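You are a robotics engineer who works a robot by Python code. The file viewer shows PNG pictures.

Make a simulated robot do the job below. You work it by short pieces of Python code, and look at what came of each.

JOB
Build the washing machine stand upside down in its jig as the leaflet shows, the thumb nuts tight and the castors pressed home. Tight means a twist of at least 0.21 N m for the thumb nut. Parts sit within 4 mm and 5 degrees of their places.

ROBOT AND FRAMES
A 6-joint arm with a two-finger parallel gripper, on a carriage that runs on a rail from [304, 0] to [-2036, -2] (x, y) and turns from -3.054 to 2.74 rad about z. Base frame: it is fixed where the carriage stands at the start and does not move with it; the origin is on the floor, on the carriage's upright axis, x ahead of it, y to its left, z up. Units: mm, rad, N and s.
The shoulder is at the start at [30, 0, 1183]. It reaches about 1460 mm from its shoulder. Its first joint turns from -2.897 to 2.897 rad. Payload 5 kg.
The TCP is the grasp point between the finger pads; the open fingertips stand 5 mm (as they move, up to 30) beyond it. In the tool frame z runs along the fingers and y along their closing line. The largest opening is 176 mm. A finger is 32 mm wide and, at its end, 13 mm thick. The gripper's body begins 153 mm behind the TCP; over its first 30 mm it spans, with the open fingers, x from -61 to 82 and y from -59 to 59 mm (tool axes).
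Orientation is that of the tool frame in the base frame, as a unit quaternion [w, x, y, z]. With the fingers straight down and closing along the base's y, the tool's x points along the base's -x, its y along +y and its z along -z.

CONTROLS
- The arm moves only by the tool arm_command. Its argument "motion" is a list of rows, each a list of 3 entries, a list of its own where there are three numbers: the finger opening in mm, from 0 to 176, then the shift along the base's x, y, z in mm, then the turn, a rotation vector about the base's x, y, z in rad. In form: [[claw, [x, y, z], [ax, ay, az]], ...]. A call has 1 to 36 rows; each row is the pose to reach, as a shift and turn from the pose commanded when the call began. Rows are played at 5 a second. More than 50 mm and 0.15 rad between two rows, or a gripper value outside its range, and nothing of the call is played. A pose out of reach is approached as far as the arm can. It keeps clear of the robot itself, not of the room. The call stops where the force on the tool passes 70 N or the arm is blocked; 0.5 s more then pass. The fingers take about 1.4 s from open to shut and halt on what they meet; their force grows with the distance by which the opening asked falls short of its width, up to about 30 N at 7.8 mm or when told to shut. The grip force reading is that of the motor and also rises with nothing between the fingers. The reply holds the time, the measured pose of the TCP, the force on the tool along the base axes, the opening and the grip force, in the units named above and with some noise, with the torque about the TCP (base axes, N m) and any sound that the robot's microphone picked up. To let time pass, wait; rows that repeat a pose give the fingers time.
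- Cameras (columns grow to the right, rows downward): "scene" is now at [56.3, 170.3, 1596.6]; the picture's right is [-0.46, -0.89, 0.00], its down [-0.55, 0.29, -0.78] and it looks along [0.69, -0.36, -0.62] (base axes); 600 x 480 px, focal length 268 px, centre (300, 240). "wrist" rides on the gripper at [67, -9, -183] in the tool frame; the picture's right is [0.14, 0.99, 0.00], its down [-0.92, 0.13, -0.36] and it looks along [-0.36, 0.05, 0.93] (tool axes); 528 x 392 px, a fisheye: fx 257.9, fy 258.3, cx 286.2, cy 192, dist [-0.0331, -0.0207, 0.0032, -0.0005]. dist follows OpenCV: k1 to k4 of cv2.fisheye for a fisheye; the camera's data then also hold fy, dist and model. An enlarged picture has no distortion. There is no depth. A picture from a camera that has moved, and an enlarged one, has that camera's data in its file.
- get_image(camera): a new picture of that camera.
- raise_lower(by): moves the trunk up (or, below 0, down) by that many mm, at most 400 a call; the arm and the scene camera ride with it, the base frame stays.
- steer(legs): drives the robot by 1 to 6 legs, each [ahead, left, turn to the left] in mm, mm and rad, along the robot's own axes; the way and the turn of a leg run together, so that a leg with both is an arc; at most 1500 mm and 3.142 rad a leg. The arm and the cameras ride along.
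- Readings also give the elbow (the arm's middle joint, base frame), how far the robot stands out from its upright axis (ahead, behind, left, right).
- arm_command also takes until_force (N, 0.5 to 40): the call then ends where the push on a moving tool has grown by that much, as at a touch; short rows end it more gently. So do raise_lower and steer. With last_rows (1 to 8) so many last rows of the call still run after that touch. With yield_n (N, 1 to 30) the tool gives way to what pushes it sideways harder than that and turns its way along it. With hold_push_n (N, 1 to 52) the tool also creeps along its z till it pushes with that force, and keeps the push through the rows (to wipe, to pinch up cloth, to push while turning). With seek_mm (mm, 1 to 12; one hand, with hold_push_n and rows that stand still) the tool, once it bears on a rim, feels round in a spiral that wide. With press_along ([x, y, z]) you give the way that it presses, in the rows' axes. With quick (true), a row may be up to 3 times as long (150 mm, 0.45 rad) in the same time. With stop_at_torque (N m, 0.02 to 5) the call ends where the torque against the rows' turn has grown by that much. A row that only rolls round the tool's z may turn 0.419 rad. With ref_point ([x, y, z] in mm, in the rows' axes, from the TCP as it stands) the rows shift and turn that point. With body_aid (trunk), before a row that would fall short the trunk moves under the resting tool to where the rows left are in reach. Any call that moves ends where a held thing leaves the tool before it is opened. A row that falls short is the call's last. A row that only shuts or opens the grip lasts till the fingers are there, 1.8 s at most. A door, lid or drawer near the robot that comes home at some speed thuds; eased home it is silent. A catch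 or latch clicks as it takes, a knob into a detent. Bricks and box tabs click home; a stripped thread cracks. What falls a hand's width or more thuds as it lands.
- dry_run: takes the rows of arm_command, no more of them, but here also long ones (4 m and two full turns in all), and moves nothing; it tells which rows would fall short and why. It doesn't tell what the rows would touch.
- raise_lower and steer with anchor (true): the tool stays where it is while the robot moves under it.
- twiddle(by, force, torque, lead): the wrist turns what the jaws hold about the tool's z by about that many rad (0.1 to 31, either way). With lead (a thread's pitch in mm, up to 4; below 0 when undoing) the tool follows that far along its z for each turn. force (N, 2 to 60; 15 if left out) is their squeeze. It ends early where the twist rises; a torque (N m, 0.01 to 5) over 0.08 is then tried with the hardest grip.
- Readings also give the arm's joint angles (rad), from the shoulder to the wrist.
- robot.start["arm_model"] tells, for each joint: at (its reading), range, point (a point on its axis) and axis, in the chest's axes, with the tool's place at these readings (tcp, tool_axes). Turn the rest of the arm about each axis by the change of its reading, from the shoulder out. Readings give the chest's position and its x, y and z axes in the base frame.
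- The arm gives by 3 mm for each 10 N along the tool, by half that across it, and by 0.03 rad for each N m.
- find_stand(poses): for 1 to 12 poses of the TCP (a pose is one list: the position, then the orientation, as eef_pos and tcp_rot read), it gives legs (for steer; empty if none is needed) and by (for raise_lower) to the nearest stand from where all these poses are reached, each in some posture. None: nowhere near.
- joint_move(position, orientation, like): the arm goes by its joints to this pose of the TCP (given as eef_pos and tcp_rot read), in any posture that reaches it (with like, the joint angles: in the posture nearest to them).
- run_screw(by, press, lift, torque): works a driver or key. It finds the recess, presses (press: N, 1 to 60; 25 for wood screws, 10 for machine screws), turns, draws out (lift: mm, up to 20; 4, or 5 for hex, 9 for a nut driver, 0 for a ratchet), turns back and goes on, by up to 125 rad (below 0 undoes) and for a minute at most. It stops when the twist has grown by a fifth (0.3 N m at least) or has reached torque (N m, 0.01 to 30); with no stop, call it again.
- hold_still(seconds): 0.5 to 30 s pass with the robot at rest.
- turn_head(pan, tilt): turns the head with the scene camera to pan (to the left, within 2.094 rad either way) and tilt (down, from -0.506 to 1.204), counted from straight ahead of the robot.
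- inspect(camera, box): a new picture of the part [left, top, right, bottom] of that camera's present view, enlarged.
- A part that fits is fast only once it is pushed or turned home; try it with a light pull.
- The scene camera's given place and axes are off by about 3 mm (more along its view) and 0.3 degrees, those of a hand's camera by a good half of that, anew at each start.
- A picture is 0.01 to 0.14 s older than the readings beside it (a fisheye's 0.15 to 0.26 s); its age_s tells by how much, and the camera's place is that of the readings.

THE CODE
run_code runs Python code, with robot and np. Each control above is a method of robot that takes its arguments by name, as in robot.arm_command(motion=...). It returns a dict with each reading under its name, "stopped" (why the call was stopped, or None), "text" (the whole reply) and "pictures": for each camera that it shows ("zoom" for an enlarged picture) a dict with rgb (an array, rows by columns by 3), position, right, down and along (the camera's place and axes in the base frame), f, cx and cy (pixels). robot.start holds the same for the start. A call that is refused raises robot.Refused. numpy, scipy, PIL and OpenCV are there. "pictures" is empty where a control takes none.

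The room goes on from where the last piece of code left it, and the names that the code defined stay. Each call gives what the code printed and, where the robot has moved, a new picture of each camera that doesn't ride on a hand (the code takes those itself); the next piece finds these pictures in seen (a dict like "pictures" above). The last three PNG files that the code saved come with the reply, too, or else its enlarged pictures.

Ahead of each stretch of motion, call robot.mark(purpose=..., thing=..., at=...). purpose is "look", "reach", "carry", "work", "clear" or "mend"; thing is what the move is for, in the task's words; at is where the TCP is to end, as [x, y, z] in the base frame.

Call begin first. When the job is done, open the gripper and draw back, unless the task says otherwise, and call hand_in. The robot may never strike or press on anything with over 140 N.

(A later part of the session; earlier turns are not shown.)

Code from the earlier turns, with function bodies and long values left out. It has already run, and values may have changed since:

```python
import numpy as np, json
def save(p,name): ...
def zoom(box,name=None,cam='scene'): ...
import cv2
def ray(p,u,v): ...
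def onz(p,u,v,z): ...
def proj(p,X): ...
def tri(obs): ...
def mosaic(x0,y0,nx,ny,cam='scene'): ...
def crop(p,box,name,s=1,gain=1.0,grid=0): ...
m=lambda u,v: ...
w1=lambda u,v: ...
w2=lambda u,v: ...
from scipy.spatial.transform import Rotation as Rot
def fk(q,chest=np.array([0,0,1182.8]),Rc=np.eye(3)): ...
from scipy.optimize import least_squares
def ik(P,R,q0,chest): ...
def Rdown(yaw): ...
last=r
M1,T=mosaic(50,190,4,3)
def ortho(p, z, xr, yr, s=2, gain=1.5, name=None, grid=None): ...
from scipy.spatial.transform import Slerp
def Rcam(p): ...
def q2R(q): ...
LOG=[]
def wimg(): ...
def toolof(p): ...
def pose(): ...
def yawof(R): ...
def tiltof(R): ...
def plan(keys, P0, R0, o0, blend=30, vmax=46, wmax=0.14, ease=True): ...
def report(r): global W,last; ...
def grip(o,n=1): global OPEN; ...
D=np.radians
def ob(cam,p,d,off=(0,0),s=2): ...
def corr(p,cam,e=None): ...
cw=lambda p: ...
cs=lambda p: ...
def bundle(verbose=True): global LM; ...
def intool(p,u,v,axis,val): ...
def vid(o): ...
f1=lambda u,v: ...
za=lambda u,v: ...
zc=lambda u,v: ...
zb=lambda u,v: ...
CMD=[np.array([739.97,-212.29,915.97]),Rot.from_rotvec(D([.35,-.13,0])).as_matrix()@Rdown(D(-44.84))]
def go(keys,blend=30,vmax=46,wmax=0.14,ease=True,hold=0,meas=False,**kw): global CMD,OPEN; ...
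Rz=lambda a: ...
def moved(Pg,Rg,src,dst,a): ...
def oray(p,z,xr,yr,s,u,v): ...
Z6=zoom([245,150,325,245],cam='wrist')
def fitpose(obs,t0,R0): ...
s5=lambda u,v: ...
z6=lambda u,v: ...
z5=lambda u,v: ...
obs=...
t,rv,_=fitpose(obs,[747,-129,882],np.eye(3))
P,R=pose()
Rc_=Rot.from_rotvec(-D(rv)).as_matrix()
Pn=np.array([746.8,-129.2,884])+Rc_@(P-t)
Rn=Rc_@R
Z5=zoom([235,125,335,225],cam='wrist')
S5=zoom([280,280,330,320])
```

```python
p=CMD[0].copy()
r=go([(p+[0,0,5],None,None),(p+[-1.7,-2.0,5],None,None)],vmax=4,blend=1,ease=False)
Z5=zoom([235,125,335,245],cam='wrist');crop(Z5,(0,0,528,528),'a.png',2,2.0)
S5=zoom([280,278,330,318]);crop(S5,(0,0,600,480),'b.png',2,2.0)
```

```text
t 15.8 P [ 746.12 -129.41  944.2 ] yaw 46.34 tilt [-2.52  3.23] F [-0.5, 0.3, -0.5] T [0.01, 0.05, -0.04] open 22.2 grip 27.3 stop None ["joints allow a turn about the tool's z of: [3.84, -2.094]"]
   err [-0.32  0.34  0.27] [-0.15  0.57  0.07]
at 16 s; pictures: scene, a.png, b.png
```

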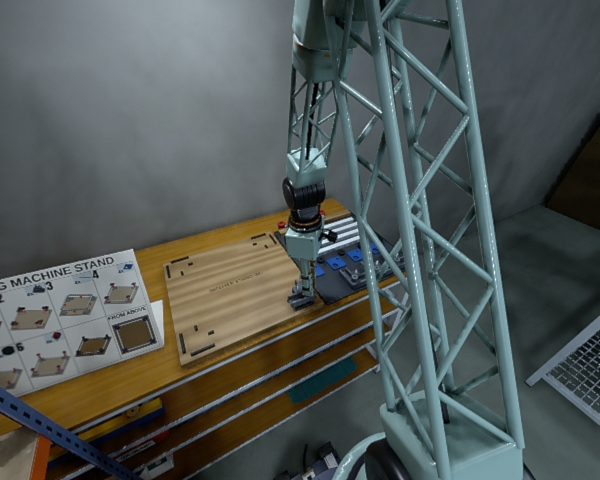

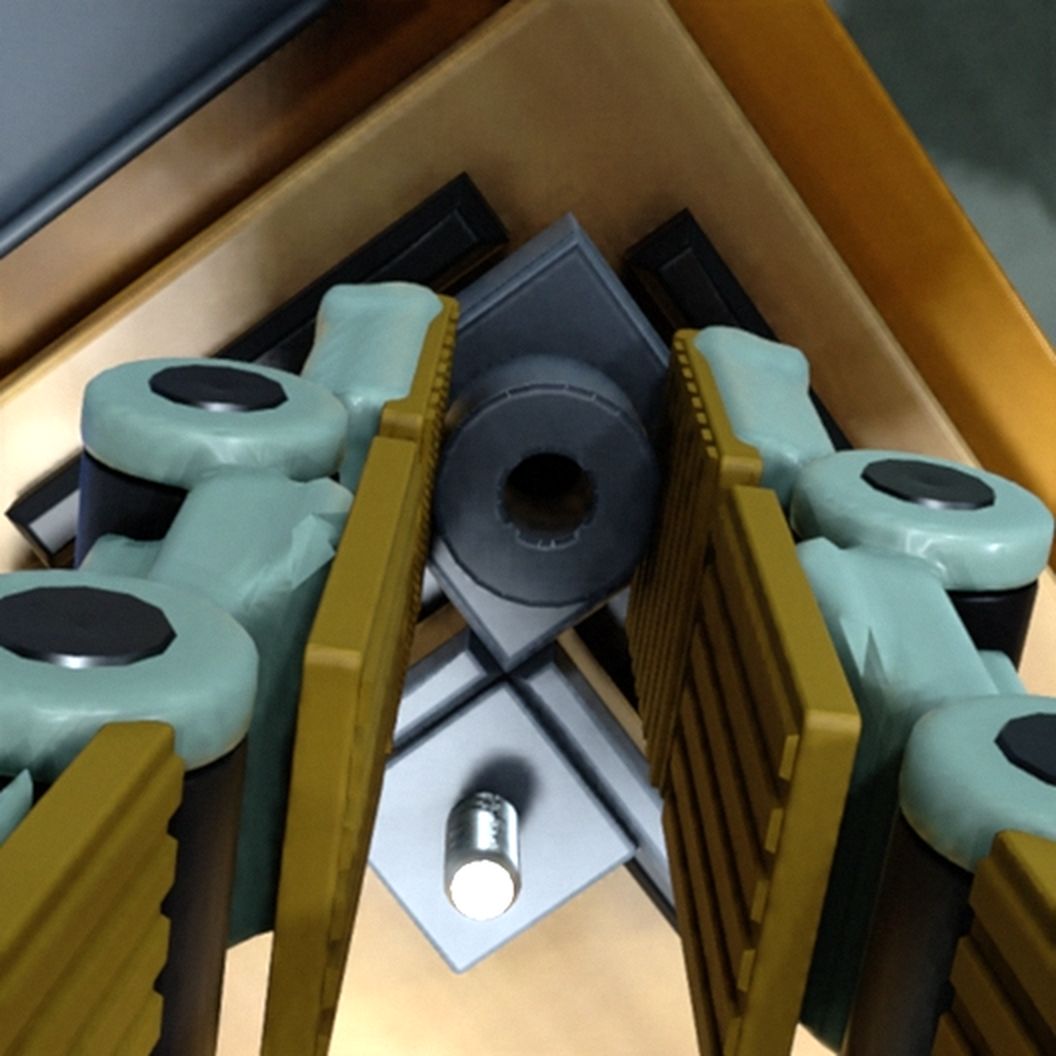

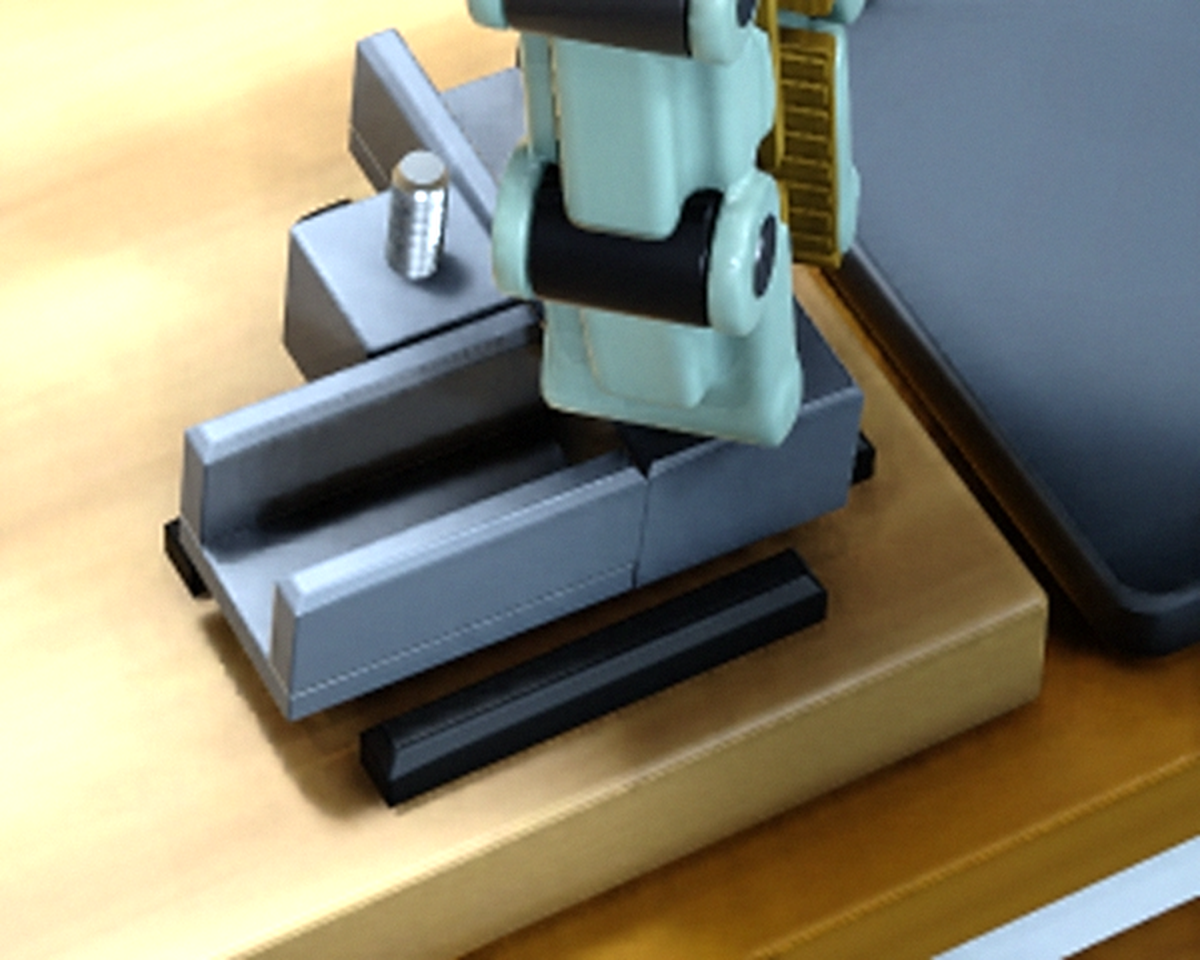

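```python
s5=lambda u,v:(cs(S5),u/2,v/2);z5=lambda u,v:(cw(Z5),u/2,v/2)
h=17
obs=[((0,0,44.3),z5(547,494)),((29,29,42.4),z5(482,889)),((29,29,42.4),s5(421,167)),((-h,-h,0),s5(847,506)),((-h,-h,0),z5(570,211)),((-h,69.5,0),s5(291,722)),((69.5,h,0),s5(349,147)),((h,69.5,0),s5(180,542))]
t,rv,res=fitpose(obs,[747,-129,886],np.eye(3));print(t,rv,res)
Rp_=Rot.from_rotvec(D(rv)).as_matrix()
for m_ in [(-h,-h,0),(h,59,0),(59,h,0),(-h,59,0),(59,-h,0)]: print(m_,t+Rp_@m_)
print('guides now',[onz(*z5(u,v),883.7) for u,v in [(479,240),(459,208),(657,272),(688,247),(46,552),(28,524)]])
```

```text
[ 745.96 -128.85  886.76] [ 3.29 -2.8   0.23] [ 0.03  0.34 -0.04  0.36  0.46  1.23  0.15 -0.07 -0.06  0.52  0.29 -0.05  0.02  0.37  0.32 -1.03]
(-17, -17, 0) [ 729.08 -145.86  884.95]
(17, 59, 0) [762.63 -69.9  890.96]
(59, 17, 0) [ 804.8  -111.73  890.62]
(-17, 59, 0) [728.67 -69.99 889.3 ]
(59, -17, 0) [ 804.98 -145.67  888.67]
guides now [array([ 739.04, -149.44,  883.7 ]), array([ 738.75, -153.66,  883.7 ]), array([ 724.75, -134.67,  883.7 ]), array([ 720.28, -134.95,  883.7 ]), array([ 801.94, -149.6 ,  883.7 ]), array([ 801.46, -153.48,  883.7 ])]
at 16 s; pictures: none, as the robot has not moved
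```

```python
r=robot.hold_still(seconds=0.5);report(r)
Z5n=zoom([235,125,335,245],cam='wrist');crop(Z5n,(0,0,528,528),'a.png',2,2.0)
S5n=zoom([280,278,330,318])
print(Z5['position'],Z5n['position'],np.degrees(Rot.from_matrix(Rcam(Z5n)@Rcam(Z5).T).as_rotvec()),Z5['age_s'],Z5n['age_s'])
g=lambda p,b:cv2.cvtColor(p['rgb'],cv2.COLOR_RGB2GRAY)[b[1]:b[3],b[0]:b[2]].astype(np.float32)
print(cv2.phaseCorrelate(g(Z5,(150,0,400,130)),g(Z5n,(150,0,400,130))),cv2.phaseCorrelate(g(S5,(80,200,300,380)),g(S5n,(80,200,300,380))))
```

```text
t 16.3 P [ 746.4  -129.4   944.21] yaw 46.35 tilt [-2.61  3.26] F [0.7, 0.0, -0.9] T [-0.03, 0.01, -0.01] open 22.2 grip 27.0 stop None ['mean force: [-0.34, 0.07, -0.35]']
[ 716.7 -176.4 1131.4] [ 717.1 -176.1 1131.5] [-0.09  0.03  0.01] 0.197 0.205
((-0.018822124561182818, 0.8370760301493192), 0.6561712857846861) ((0.4563360328225201, -0.004452784675805788), 0.961059807577251)
at 16 s; pictures: scene, a.png
```

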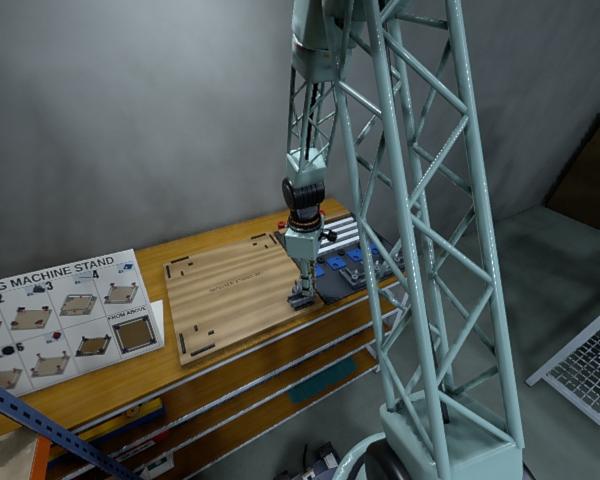

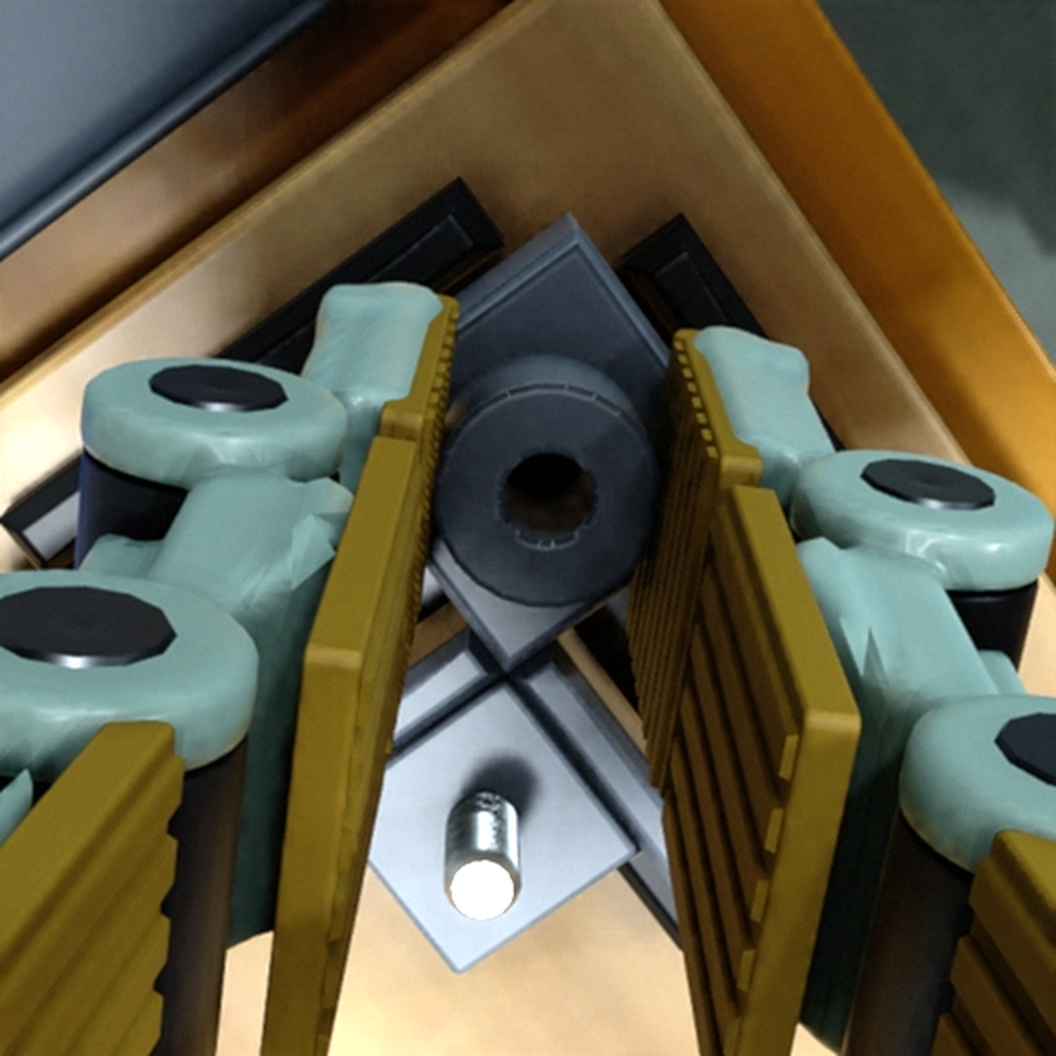

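```python
s5=lambda u,v:(cs(S5n),u/2,v/2);z5=lambda u,v:(cw(Z5n),u/2,v/2)
obs=[((0,0,44.3),z5(547,494)),((29,29,42.4),z5(482,889)),((29,29,42.4),s5(422,167)),((-h,-h,0),s5(848,506)),((-h,-h,0),z5(570,211)),((-h,69.5,0),s5(292,722)),((69.5,h,0),s5(350,147)),((h,69.5,0),s5(181,542))]
t,rv,res=fitpose(obs,[747,-129,886],np.eye(3));print(t,rv,res)
Rp_=Rot.from_rotvec(D(rv)).as_matrix()
for m_ in [(-h,-h,0),(h,59,0),(59,h,0),(-h,59,0),(59,-h,0)]: print(m_,t+Rp_@m_)
print('guides now',[onz(*z5(u,v),883.7) for u,v in [(473,245),(453,213),(651,277),(682,252),(41,560),(22,531)]])
print('scene guides',[onz(*s5(u,v),876) for u,v in [(392,807),(827,618),(873,476),(197,599)]])
crop(Z5n,(200,60,380,180),'a.png',6,3.0)
```

```text
[ 746.12 -128.98  886.62] [ 3.15 -2.71  0.21] [ 0.05  0.24 -0.03  0.22  0.29  1.21  0.09 -0.21 -0.01  0.4   0.23 -0.09 -0.01  0.38  0.27 -1.03]
(-17, -17, 0) [ 729.23 -146.    884.88]
(17, 59, 0) [762.81 -70.03 890.66]
(59, 17, 0) [ 804.97 -111.87  890.35]
(-17, 59, 0) [728.85 -70.11 889.05]
(59, -17, 0) [ 805.14 -145.82  888.48]
guides now [array([ 740.18, -149.46,  883.7 ]), array([ 739.89, -153.68,  883.7 ]), array([ 725.88, -134.68,  883.7 ]), array([ 721.4 , -134.96,  883.7 ]), array([ 803.29, -149.25,  883.7 ]), array([ 802.83, -153.3 ,  883.7 ])]
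scene guides [array([719.49, -69.54, 876.  ]), array([ 719.61, -137.29,  876.  ]), array([ 738.17, -155.58,  876.  ]), array([763.09, -61.41, 876.  ])]
at 16 s; pictures: a.png
```

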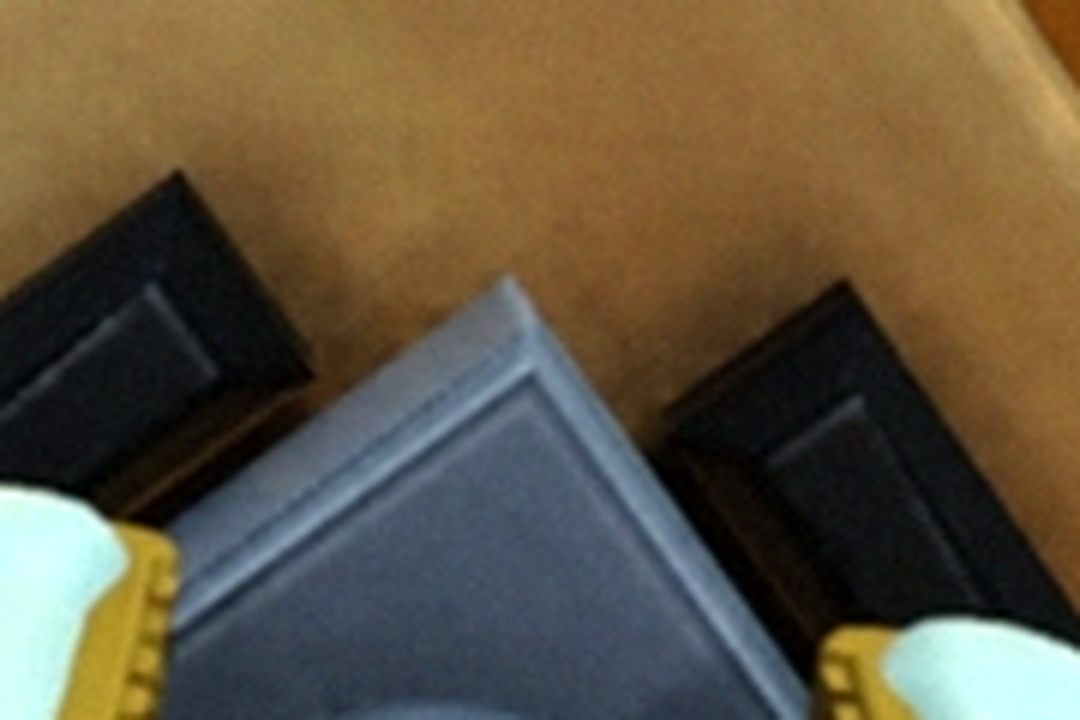

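```python
p=CMD[0]+[-0.6,-0.4,0]
robot.mark(purpose='carry',thing='corner block 1',at=[746,-130,934])
r=go([(p+[0,0,-1],None,None),(p+[0,0,-14],None,None)],vmax=2.5,blend=1,ease=False,until_force=4)
S5=zoom([280,278,330,318]);crop(S5,(0,0,600,480),'b.png',1.5,2.0)
```

```text
t 17.9 P [ 746.85 -129.74  935.57] yaw 46.36 tilt [-2.5   2.76] F [0.8, 0.8, -0.8] T [0.04, 0.01, -0.02] open 22.2 grip 27.3 stop stopped in row 5: the force on the tool changed by as much as was asked; the commanded pose now lies on the row's line, as far along as the tool got ["joints allow a turn about the tool's z of: [3.84, -2.094]", "stopped in row 5: the force on the tool changed by as much as was asked; the commanded pose now lies on the row's line, as far along as the tool got"]
   err [0. 0. 0.] [0. 0. 0.]
at 18 s; pictures: scene, b.png
```

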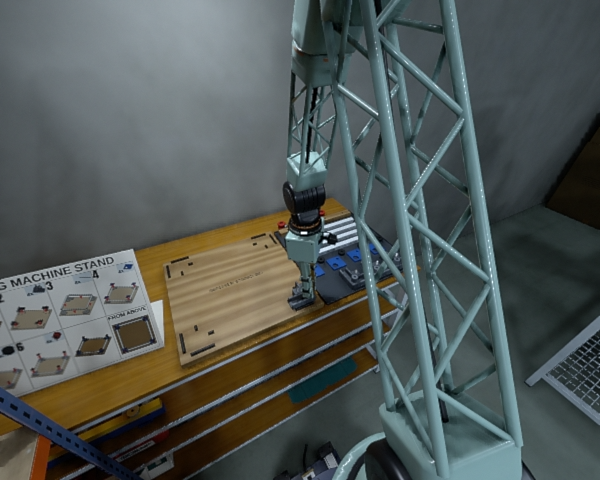

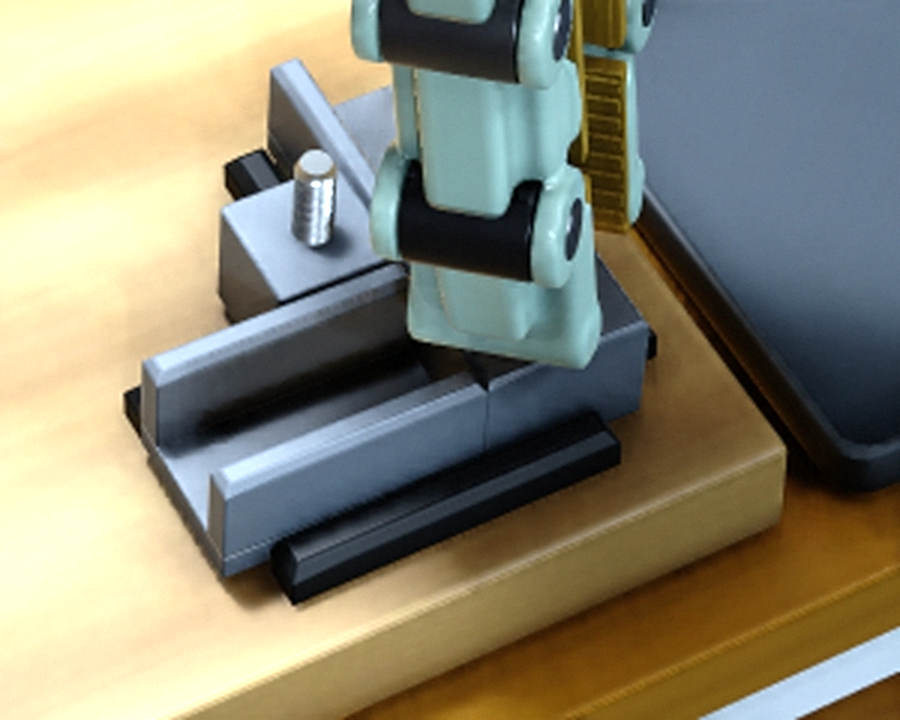

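```python
robot.mark(purpose='clear',thing='corner block 1',at=[747,-130,980])
r=grip(38)
robot.mark(purpose='reach',thing='corner block 2',at=[739,-312.4,915])
p=CMD[0]
r=go([(p+[0,0,45],None,None),((739,-312.4,975),D(-45),None),((739,-312.4,915.3),None,36)],blend=25)
r=grip(12)
def wz(box=[235,125,335,245]): return zoom(box,cam='wrist')
ZB=wz();crop(ZB,(0,0,528,528),'a.png',2,2.0)
S5=zoom([280,278,330,318]);crop(S5,(0,0,600,480),'b.png',2,2.0)
```

```text
t 18.4 P [ 745.45 -130.1   935.77] yaw 46.27 tilt [-2.56  2.84] F [0.9, -0.1, -0.1] T [0.02, 0.0, 0.01] open 38.0 grip 0.1 stop None ['mean force: [0.16, 0.39, -0.19]', "joints allow a turn about the tool's z of: [3.84, -2.094]"]
t 22.2 P [ 738.62 -312.44  917.66] yaw -45.13 tilt [ 0.42 -0.27] F [0.5, 1.0, 0.3] T [0.03, -0.01, 0.0] open 36.7 grip 0.6 stop None ["joints allow a turn about the tool's z of: [2.793, -3.142]"]
   err [-0.38 -0.04  2.36] [ 0.42 -0.26 -0.13]
t 23.0 P [ 738.51 -313.82  917.59] yaw -45.00 tilt [ 0.17 -0.01] F [0.0, 0.3, -0.2] T [0.02, 0.03, 0.02] open 21.0 grip 23.9 stop None ['mean force: [-0.05, 0.59, -0.13]', "joints allow a turn about the tool's z of: [2.793, -3.142]"]
at 23 s; pictures: scene, a.png, b.png
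```

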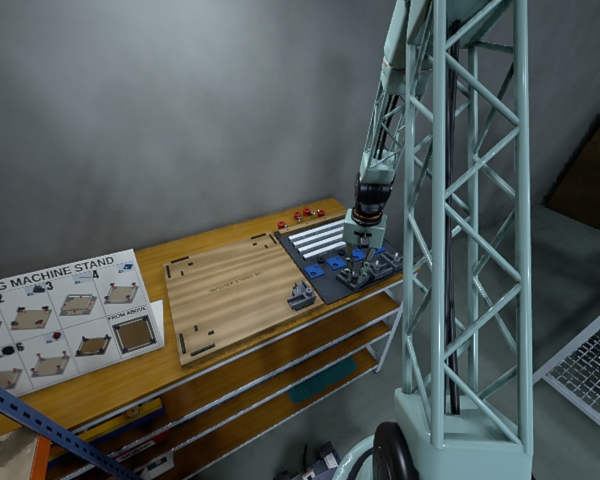

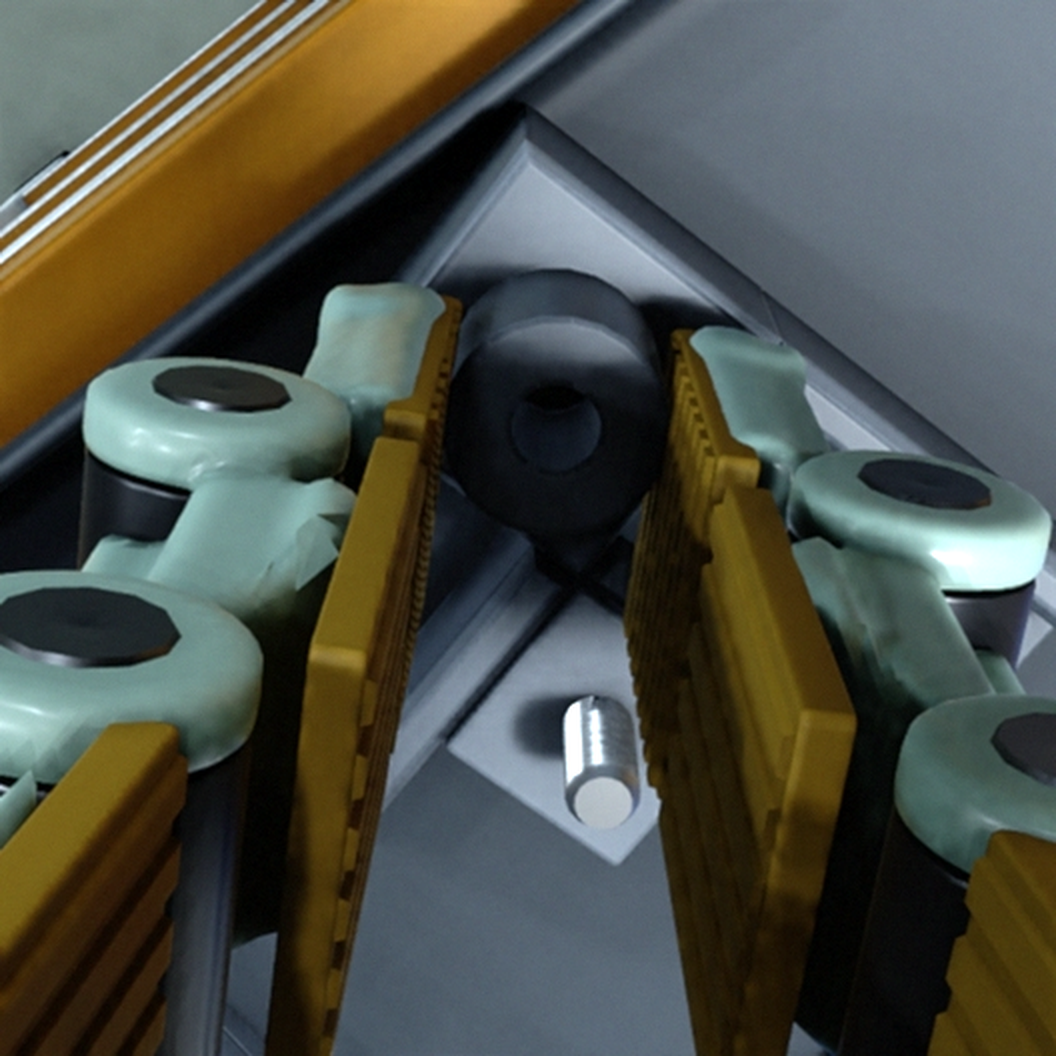

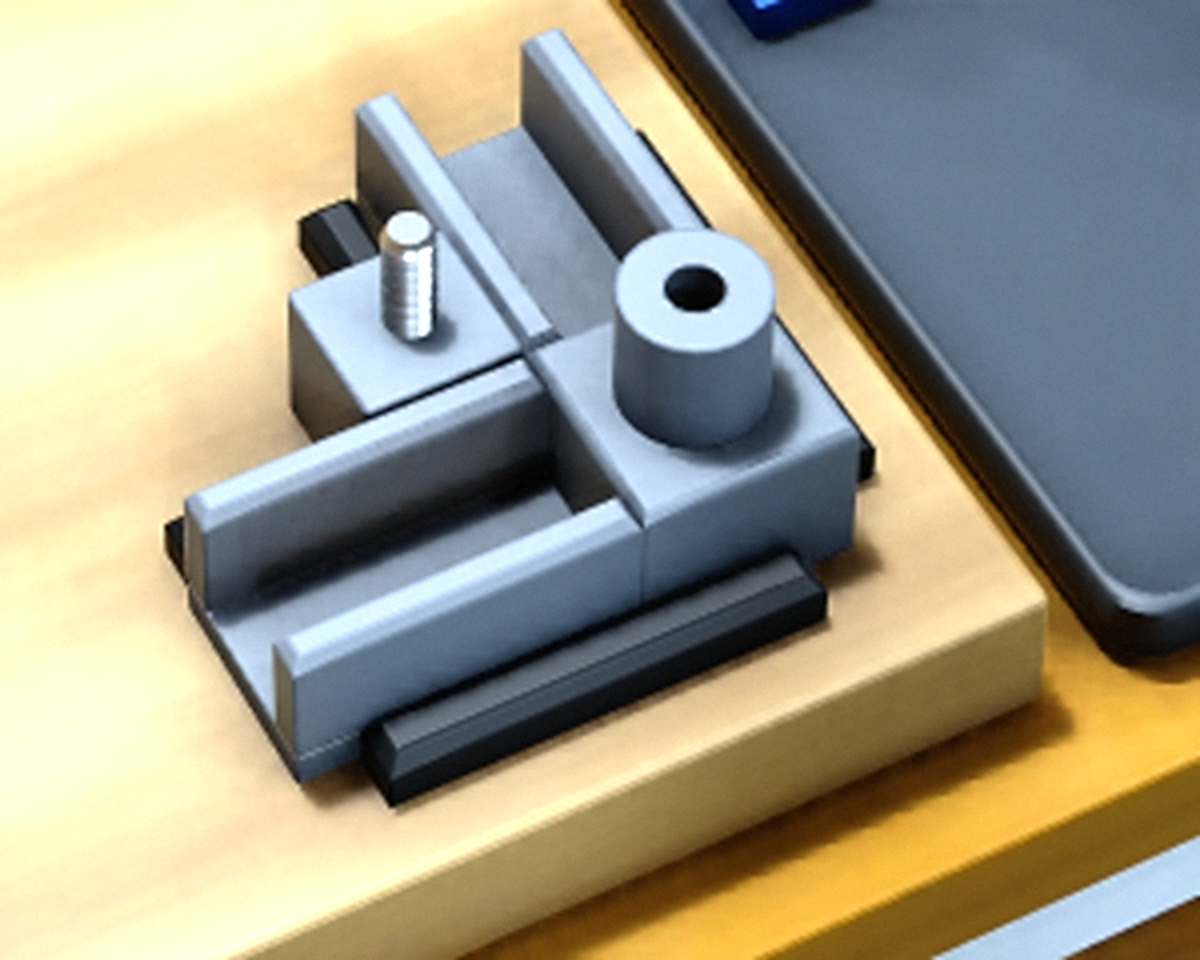

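```python
S6=zoom([325,240,415,312]);crop(S6,(0,0,600,480),'a.png',2,1.8)
crop(W,(0,0,528,392),'b.png',2,1.3)
c=cw(ZB)
b=onz(c,556/2,428/2,901.5);s_=onz(c,603/2,802/2,899.6);k=onz(c,527/2,140/2,882);print(b,s_,k,np.degrees(np.arctan2(*(s_-k)[1::-1])),np.degrees(np.arctan2(*(s_-b)[1::-1])),np.linalg.norm((s_-b)[:2]))
for r_,w_ in LOG[-3:]: print(r_['joint angles'],r_['eef_pos'])
```

```text
[ 732.84 -307.9   901.5 ] [ 768.31 -328.35  899.6 ] [ 712.07 -295.75  882.  ] -30.096709529963537 -29.96856488399304 40.94037521134136
[0.206, 0.567, 0.0, 2.292, -0.166, 0.326, -0.859] [746.5, -131.1, 936.2]
[0.538, 0.628, 0.0, 2.187, 0.023, 0.326, 0.227] [737.4, -312.9, 917.4]
[0.536, 0.628, 0.0, 2.187, 0.009, 0.326, 0.241] [737.4, -313.0, 917.6]
at 23 s; pictures: a.png, b.png
```

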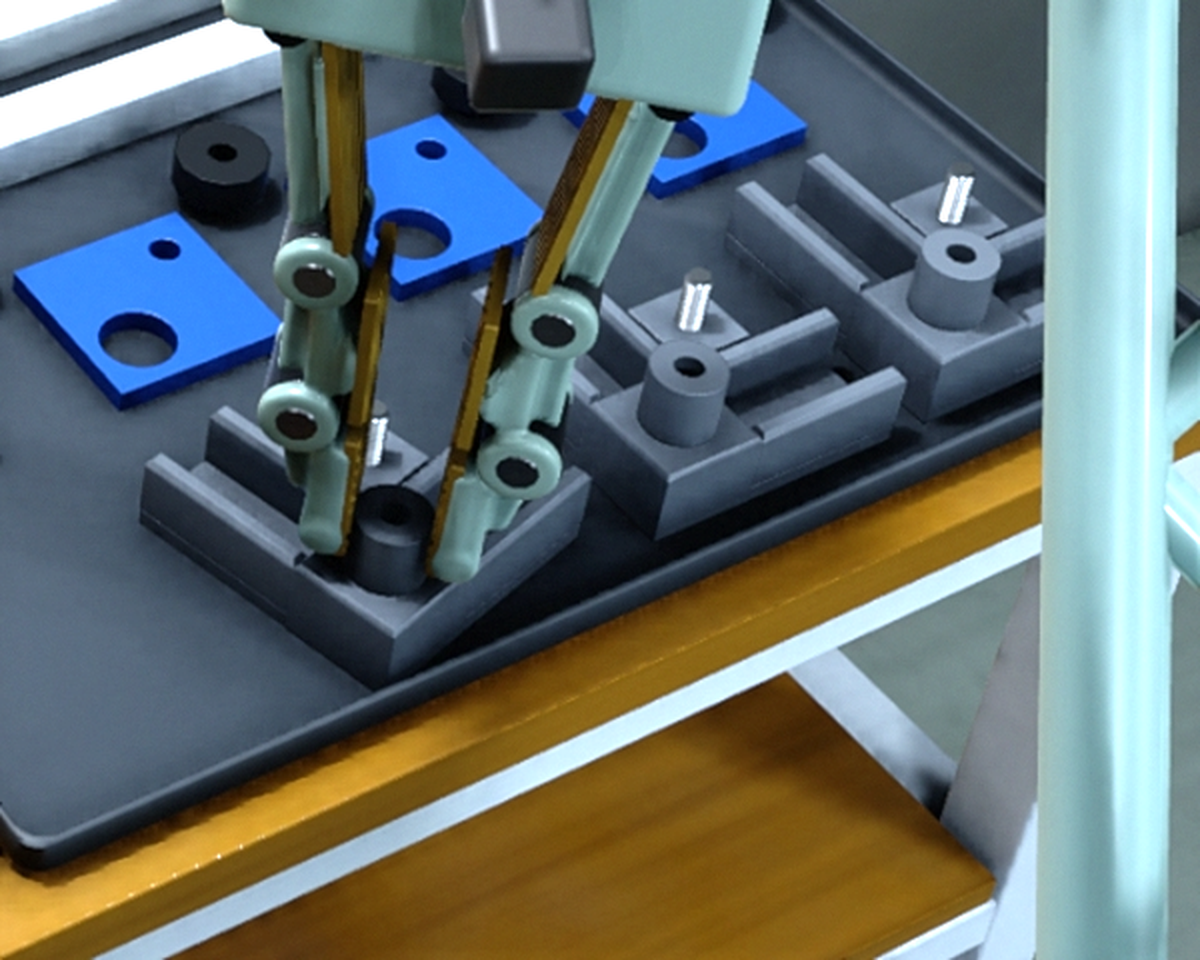

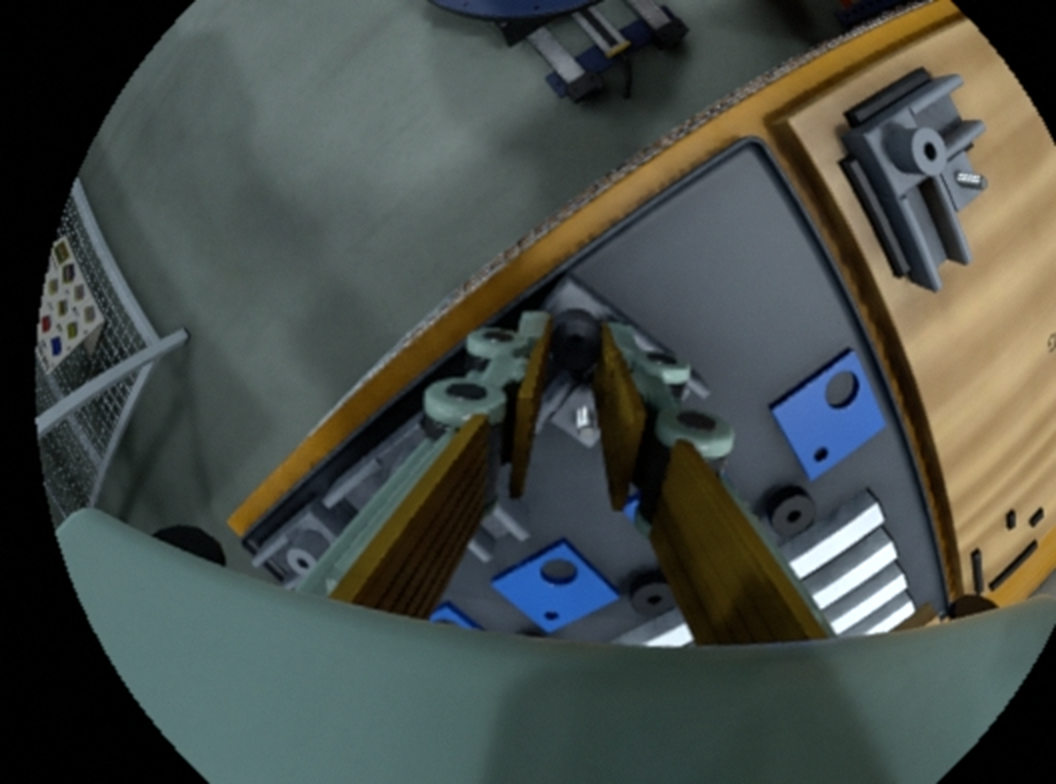

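```python
s6=lambda u,v:(cs(S6),u/2,v/2);zB=lambda u,v:(cw(ZB),u/2,v/2)
print('boss',tri([s6(394,513),zB(556,428)]),'corner top',tri([s6(392,637),zB(527,137)]))
obs=[((0,0,44.3),zB(556,428)),((0,0,44.3),s6(394,513)),((29,29,42.4),zB(603,802)),((-h,-h,0),zB(526,105)),((-h,69.5,0),s6(139,521)),((69.5,-h,0),s6(574,538)),((41.5,41.5,24),zB(618,866))]
t,rv,res=fitpose(obs,[733,-308,857],Rz(D(-75)));print(t,rv,res)
# block 1 as it sits
s5=lambda u,v:(cs(S5),u/2,v/2)
ZB1=zoom([415,25,505,150],cam='wrist');crop(ZB1,(0,0,528,528),'a.png',2,1.5)
ZB2=zoom([370,160,470,290],cam='wrist');crop(ZB2,(0,0,528,528),'b.png',2,1.5)
```

```text
boss (array([ 733.08, -307.98,  900.78]), [0.1, 0.1]) corner top (array([ 712.48, -295.67,  878.91]), [0.3, 0.3])
[ 733.43 -307.84  855.46] [0.89 0.11 0.19] [-0.14  0.45  0.13  0.28 -0.02 -0.12  0.4  -0.15 -0.17 -0.01  0.19 -0.36 -0.07 -0.3 ]
at 23 s; pictures: a.png, b.png
```

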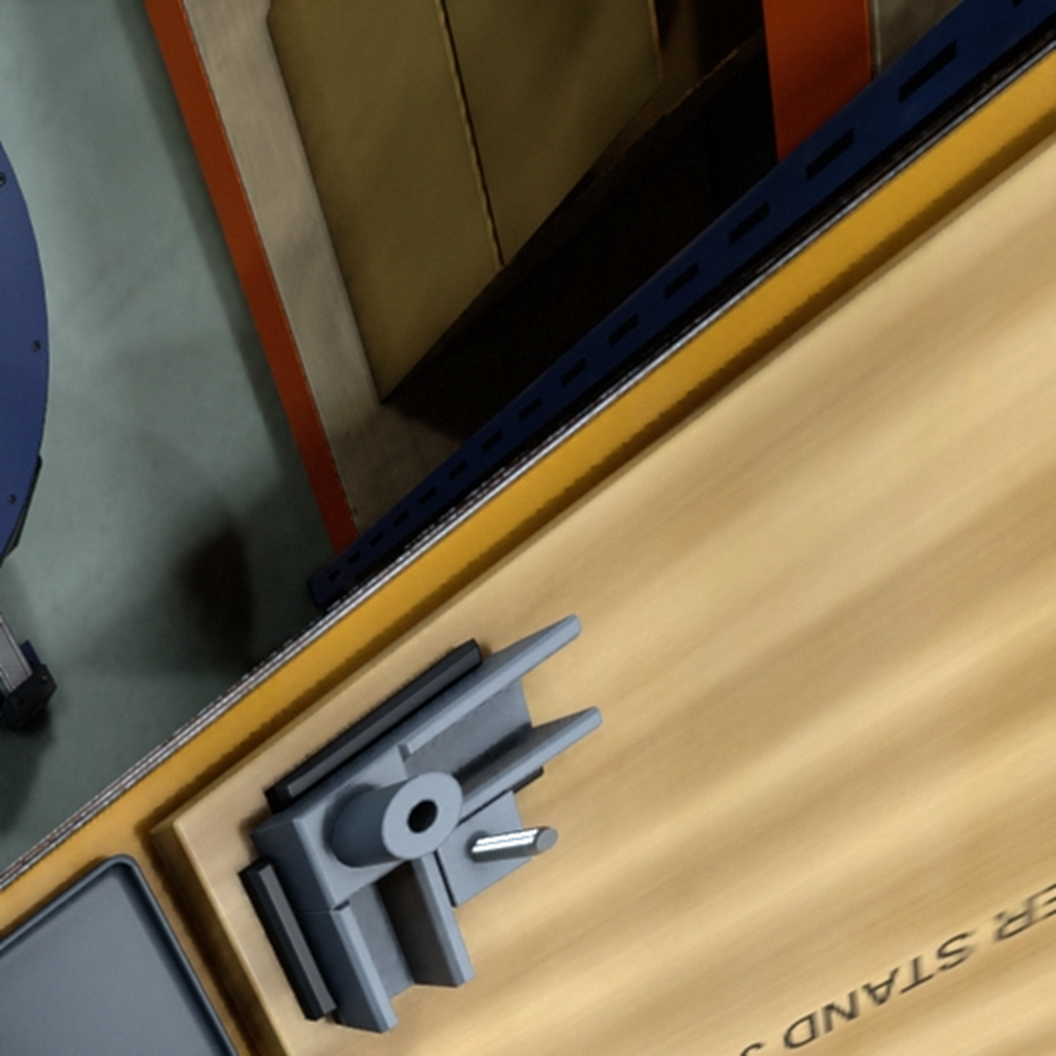

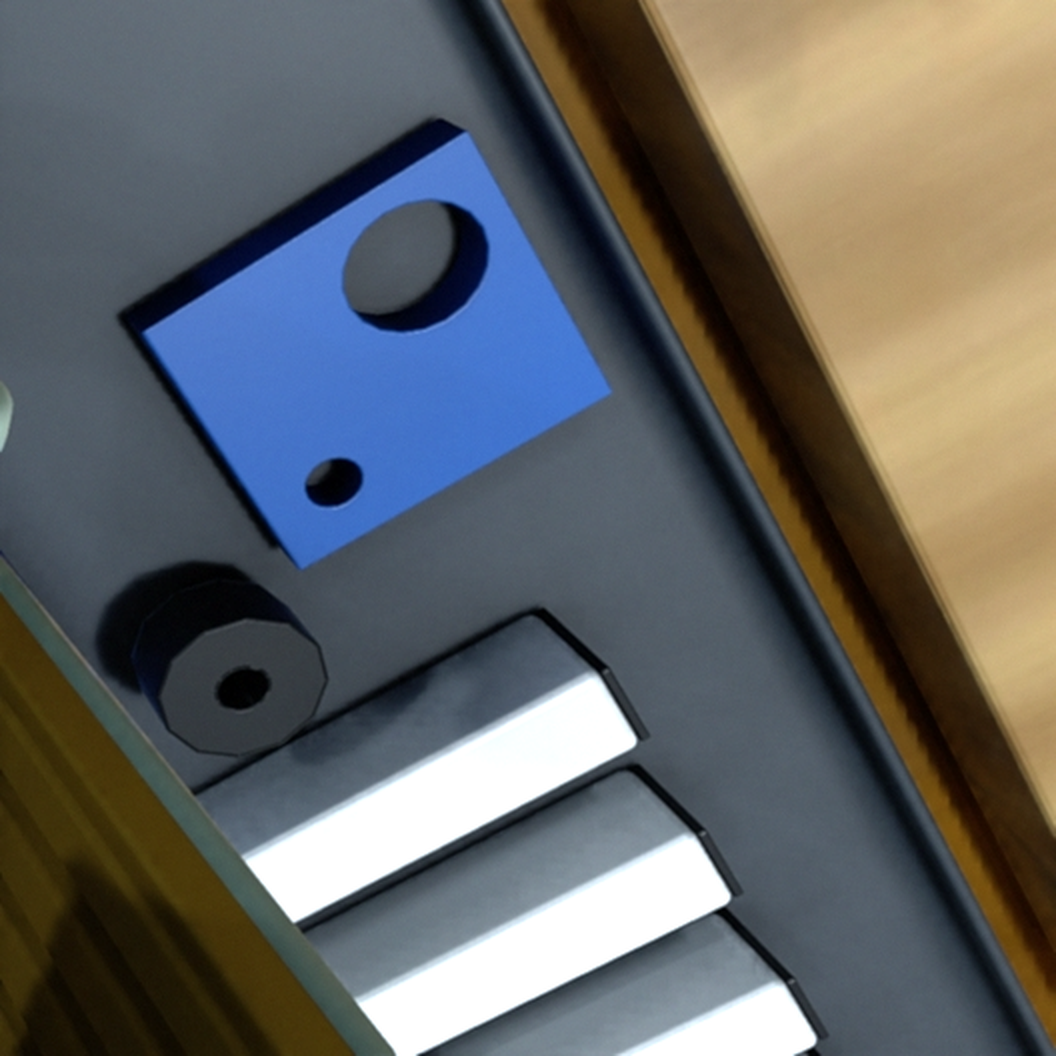

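```python
ob('w',ZB2,dict(pAb=(415,266),pAs=(334,482),nA=(243,687)))
ob('w',ZB1,dict(NRb=(422,816),NRst=(547,838)));ob('s',S5,dict(NRb=(695,288),NRst=(407,228)),s=2)
bundle(False);print(LM['NRb'],LM['NRst'])
M1c=cs(M1)
im=ortho(M1c,876,(700,1200),(-190,310),4,1.0).astype(float).mean(2)
from scipy import ndimage as ni
lab,n=ni.label(im<55)
G=[]
for i,sl in enumerate(ni.find_objects(lab)):
    k=ni.binary_fill_holes(lab[sl]==i+1)
    if 1500<k.sum()<40000 and sl[1].stop<1900:
        print('x %.1f..%.1f  y %.1f..%.1f'%(1200-(sl[0].stop-.5)/4,1200-(sl[0].start-.5)/4,310-(sl[1].stop-.5)/4,310-(sl[1].start-.5)/4))
```

```text
w [-0.38 -0.7  -0.58] [-0.04  0.02  0.  ] sd [0.45 0.63 1.49] [0.05 0.07 0.03]
s [-3.25  1.01  2.09] [ 0.09  0.26 -0.07] sd [1.87 1.58 1.38] [0.06 0.09 0.07]
rms px 0.38877242405503964 [('s', 'pAb', [-0.0, 1.4]), ('w', 'pCb', [-1.2, 0.9]), ('w', 'pCb', [0.0, 1.2]), ('w', 'nA', [0.2, 1.2])]
[ 747.13 -130.12  919.07] [ 776.21 -100.72  917.49]
x 1141.9..1160.1  y -138.1..-67.9
x 1141.4..1159.6  y 192.1..260.6
x 1064.9..1141.4  y -157.1..-145.4
x 1064.1..1140.6  y 269.4..279.4
x 700.1..1131.9  y 122.1..292.1
x 1098.1..1115.1  y -79.6..-60.1
x 1097.4..1114.9  y 184.1..202.1
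x 1056.6..1082.4  y -112.4..-101.4
x 1056.1..1082.1  y 225.4..234.9
x 928.9..941.4  y 3.1..13.9
x 794.1..817.9  y 225.4..234.9
x 795.1..817.9  y -112.6..-101.9
x 737.1..809.9  y -157.4..-145.9
x 735.6..809.6  y 269.6..279.9
x 762.6..776.1  y -80.1..-60.4
x 762.4..775.9  y 184.1..202.1
x 717.1..731.6  y -138.6..-68.4
x 717.1..731.4  y 192.1..260.6
x 700.1..706.1  y 1.6..83.1
at 23 s; pictures: none, as the robot has not moved
```

```python
def plan(keys,P0,R0,o0,blend=30,vmax=46,wmax=0.14,ease=True):
    Ps=[np.array(P0,float)];Rs=[R0];Os=[o0];Vs=[]
    for k in keys:
        P,R,o=k[:3];Vs.append(k[3] if len(k)>3 else vmax)
        Ps.append(np.array(P,float));Rs.append(Rs[-1] if R is None else (Rdown(R) if np.isscalar(R) else R));Os.append(Os[-1] if o is None else o)
    n=len(Ps)-1;Ps=np.array(Ps);sl=Slerp(np.arange(n+1),Rot.from_matrix(np.array(Rs)))
    t=np.linspace(0,n,400*n+1);P=np.stack([np.interp(t,np.arange(n+1),Ps[:,k]) for k in range(3)],1)
    for i in range(1,n):
        la=np.linalg.norm(Ps[i]-Ps[i-1]);lb=np.linalg.norm(Ps[i+1]-Ps[i])
        if min(la,lb)<1e-6: continue
        b=min(blend,.5*la,.5*lb);fa=b/la;fb=b/lb
        A=Ps[i]+(Ps[i-1]-Ps[i])*fa;B=Ps[i]+(Ps[i+1]-Ps[i])*fb
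        k=(t>=i-fa)&(t<=i+fb);u=np.where(t[k]<i,.5*(t[k]-(i-fa))/fa,.5+.5*(t[k]-i)/fb)[:,None]
        P[k]=(1-u)**2*A+2*u*(1-u)*Ps[i]+u*u*B
    R=sl(t);V=np.repeat(Vs,400)
    ds=np.maximum(np.linalg.norm(np.diff(P,axis=0),axis=1)/V,(R[1:]*R[:-1].inv()).magnitude()/wmax)
    s=np.r_[0,np.cumsum(ds+1e-9)];S=s[-1];N=1
    while True:
        w=np.ones(N)
        if ease: w=np.minimum(w,np.minimum(0.4*(np.arange(N)+1),0.35*(N-np.arange(N))))
        if w.sum()>=S: break
        N+=1
    ss=np.cumsum(w)/w.sum()*S;tt=np.clip(np.interp(ss,s,t),0,n);rows=[]
    for x in tt:
        p=np.array([np.interp(x,t,P[:,k]) for k in range(3)])
        rows.append([float(np.interp(x,np.arange(n+1),Os)),[float(v) for v in p-Ps[0]],[float(v) for v in (sl(x)*Rot.from_matrix(R0).inv()).as_rotvec()]])
    return rows,Os[-1]
def report(r):
    global last,W
    last=r;W=wimg();P,R=toolof(W);LOG.append((r,W))
    extra=[l for l in r['text'].split('\n') if not l.startswith(('clock','eef_pos','tcp_rot','contact_force','wrist_torque','opening','grip_force','joint angles','elbow','trunk travel','robot x','stands out','chest','head pan','joints allow','stopped in'))]
    print('t',r['clock'],'P',P,'yaw %.2f'%np.degrees(yawof(R)),'tilt',np.degrees(tiltof(R))[:2],'F',r['contact_force'],'T',r['wrist_torque'],'open',r['opening'],'grip',r['grip_force'],'stop',(r['stopped'] or '')[:90],extra)
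POCK={'NR':(746.3,-129.6,0),'FR':(1126.3,-129.6,90),'FL':(1126.3,250.4,180),'NL':(746.3,250.4,-90)}
Pg,Rg=toolof(ZB);c=cw(ZB);src=onz(c,556/2,428/2,901);s_=onz(c,603/2,802/2,899.3);k=onz(c,526/2,105/2,856.5)
yw=np.arctan2(*(s_-k)[1::-1])-D(45);print(src,np.degrees(yw))
Pp,Rp=moved(Pg,Rg,src,[*POCK['FR'][:2],920],D(90)-yw);print(Pp)
robot.mark(purpose='carry',thing='corner block 2',at=Pp.round().tolist())
r=go([(CMD[0]+[0,0,70],None,None,30),(Pp+[0,0,55],Rp,None),(Pp+[0,0,14],None,None,15)],blend=20,hold=2)
crop(W,(0,0,528,392),'a.png',1.5)
Z7=wz([215,105,355,255]);crop(Z7,(0,0,528,528),'b.png',2,2.0)
S7=zoom([240,218,300,266]);crop(S7,(0,0,600,480),'c.png',2,1.8)
```

```text
[ 733.21 -307.93  901.  ] -74.98664639401964
[1122.71 -122.54  936.59]
t 29.1 P [1121.26 -122.87  951.92] yaw 119.89 tilt [-0.26  0.08] F [-0.5, -0.1, -0.7] T [-0.02, -0.01, 0.0] open 21.0 grip 24.2 stop  ['mean force: [-0.1, 0.07, -0.68]']
   err [-1.45 -0.33  1.33] [-0.1   0.03 -0.09]
at 29 s; pictures: scene, a.png, b.png, c.png
```

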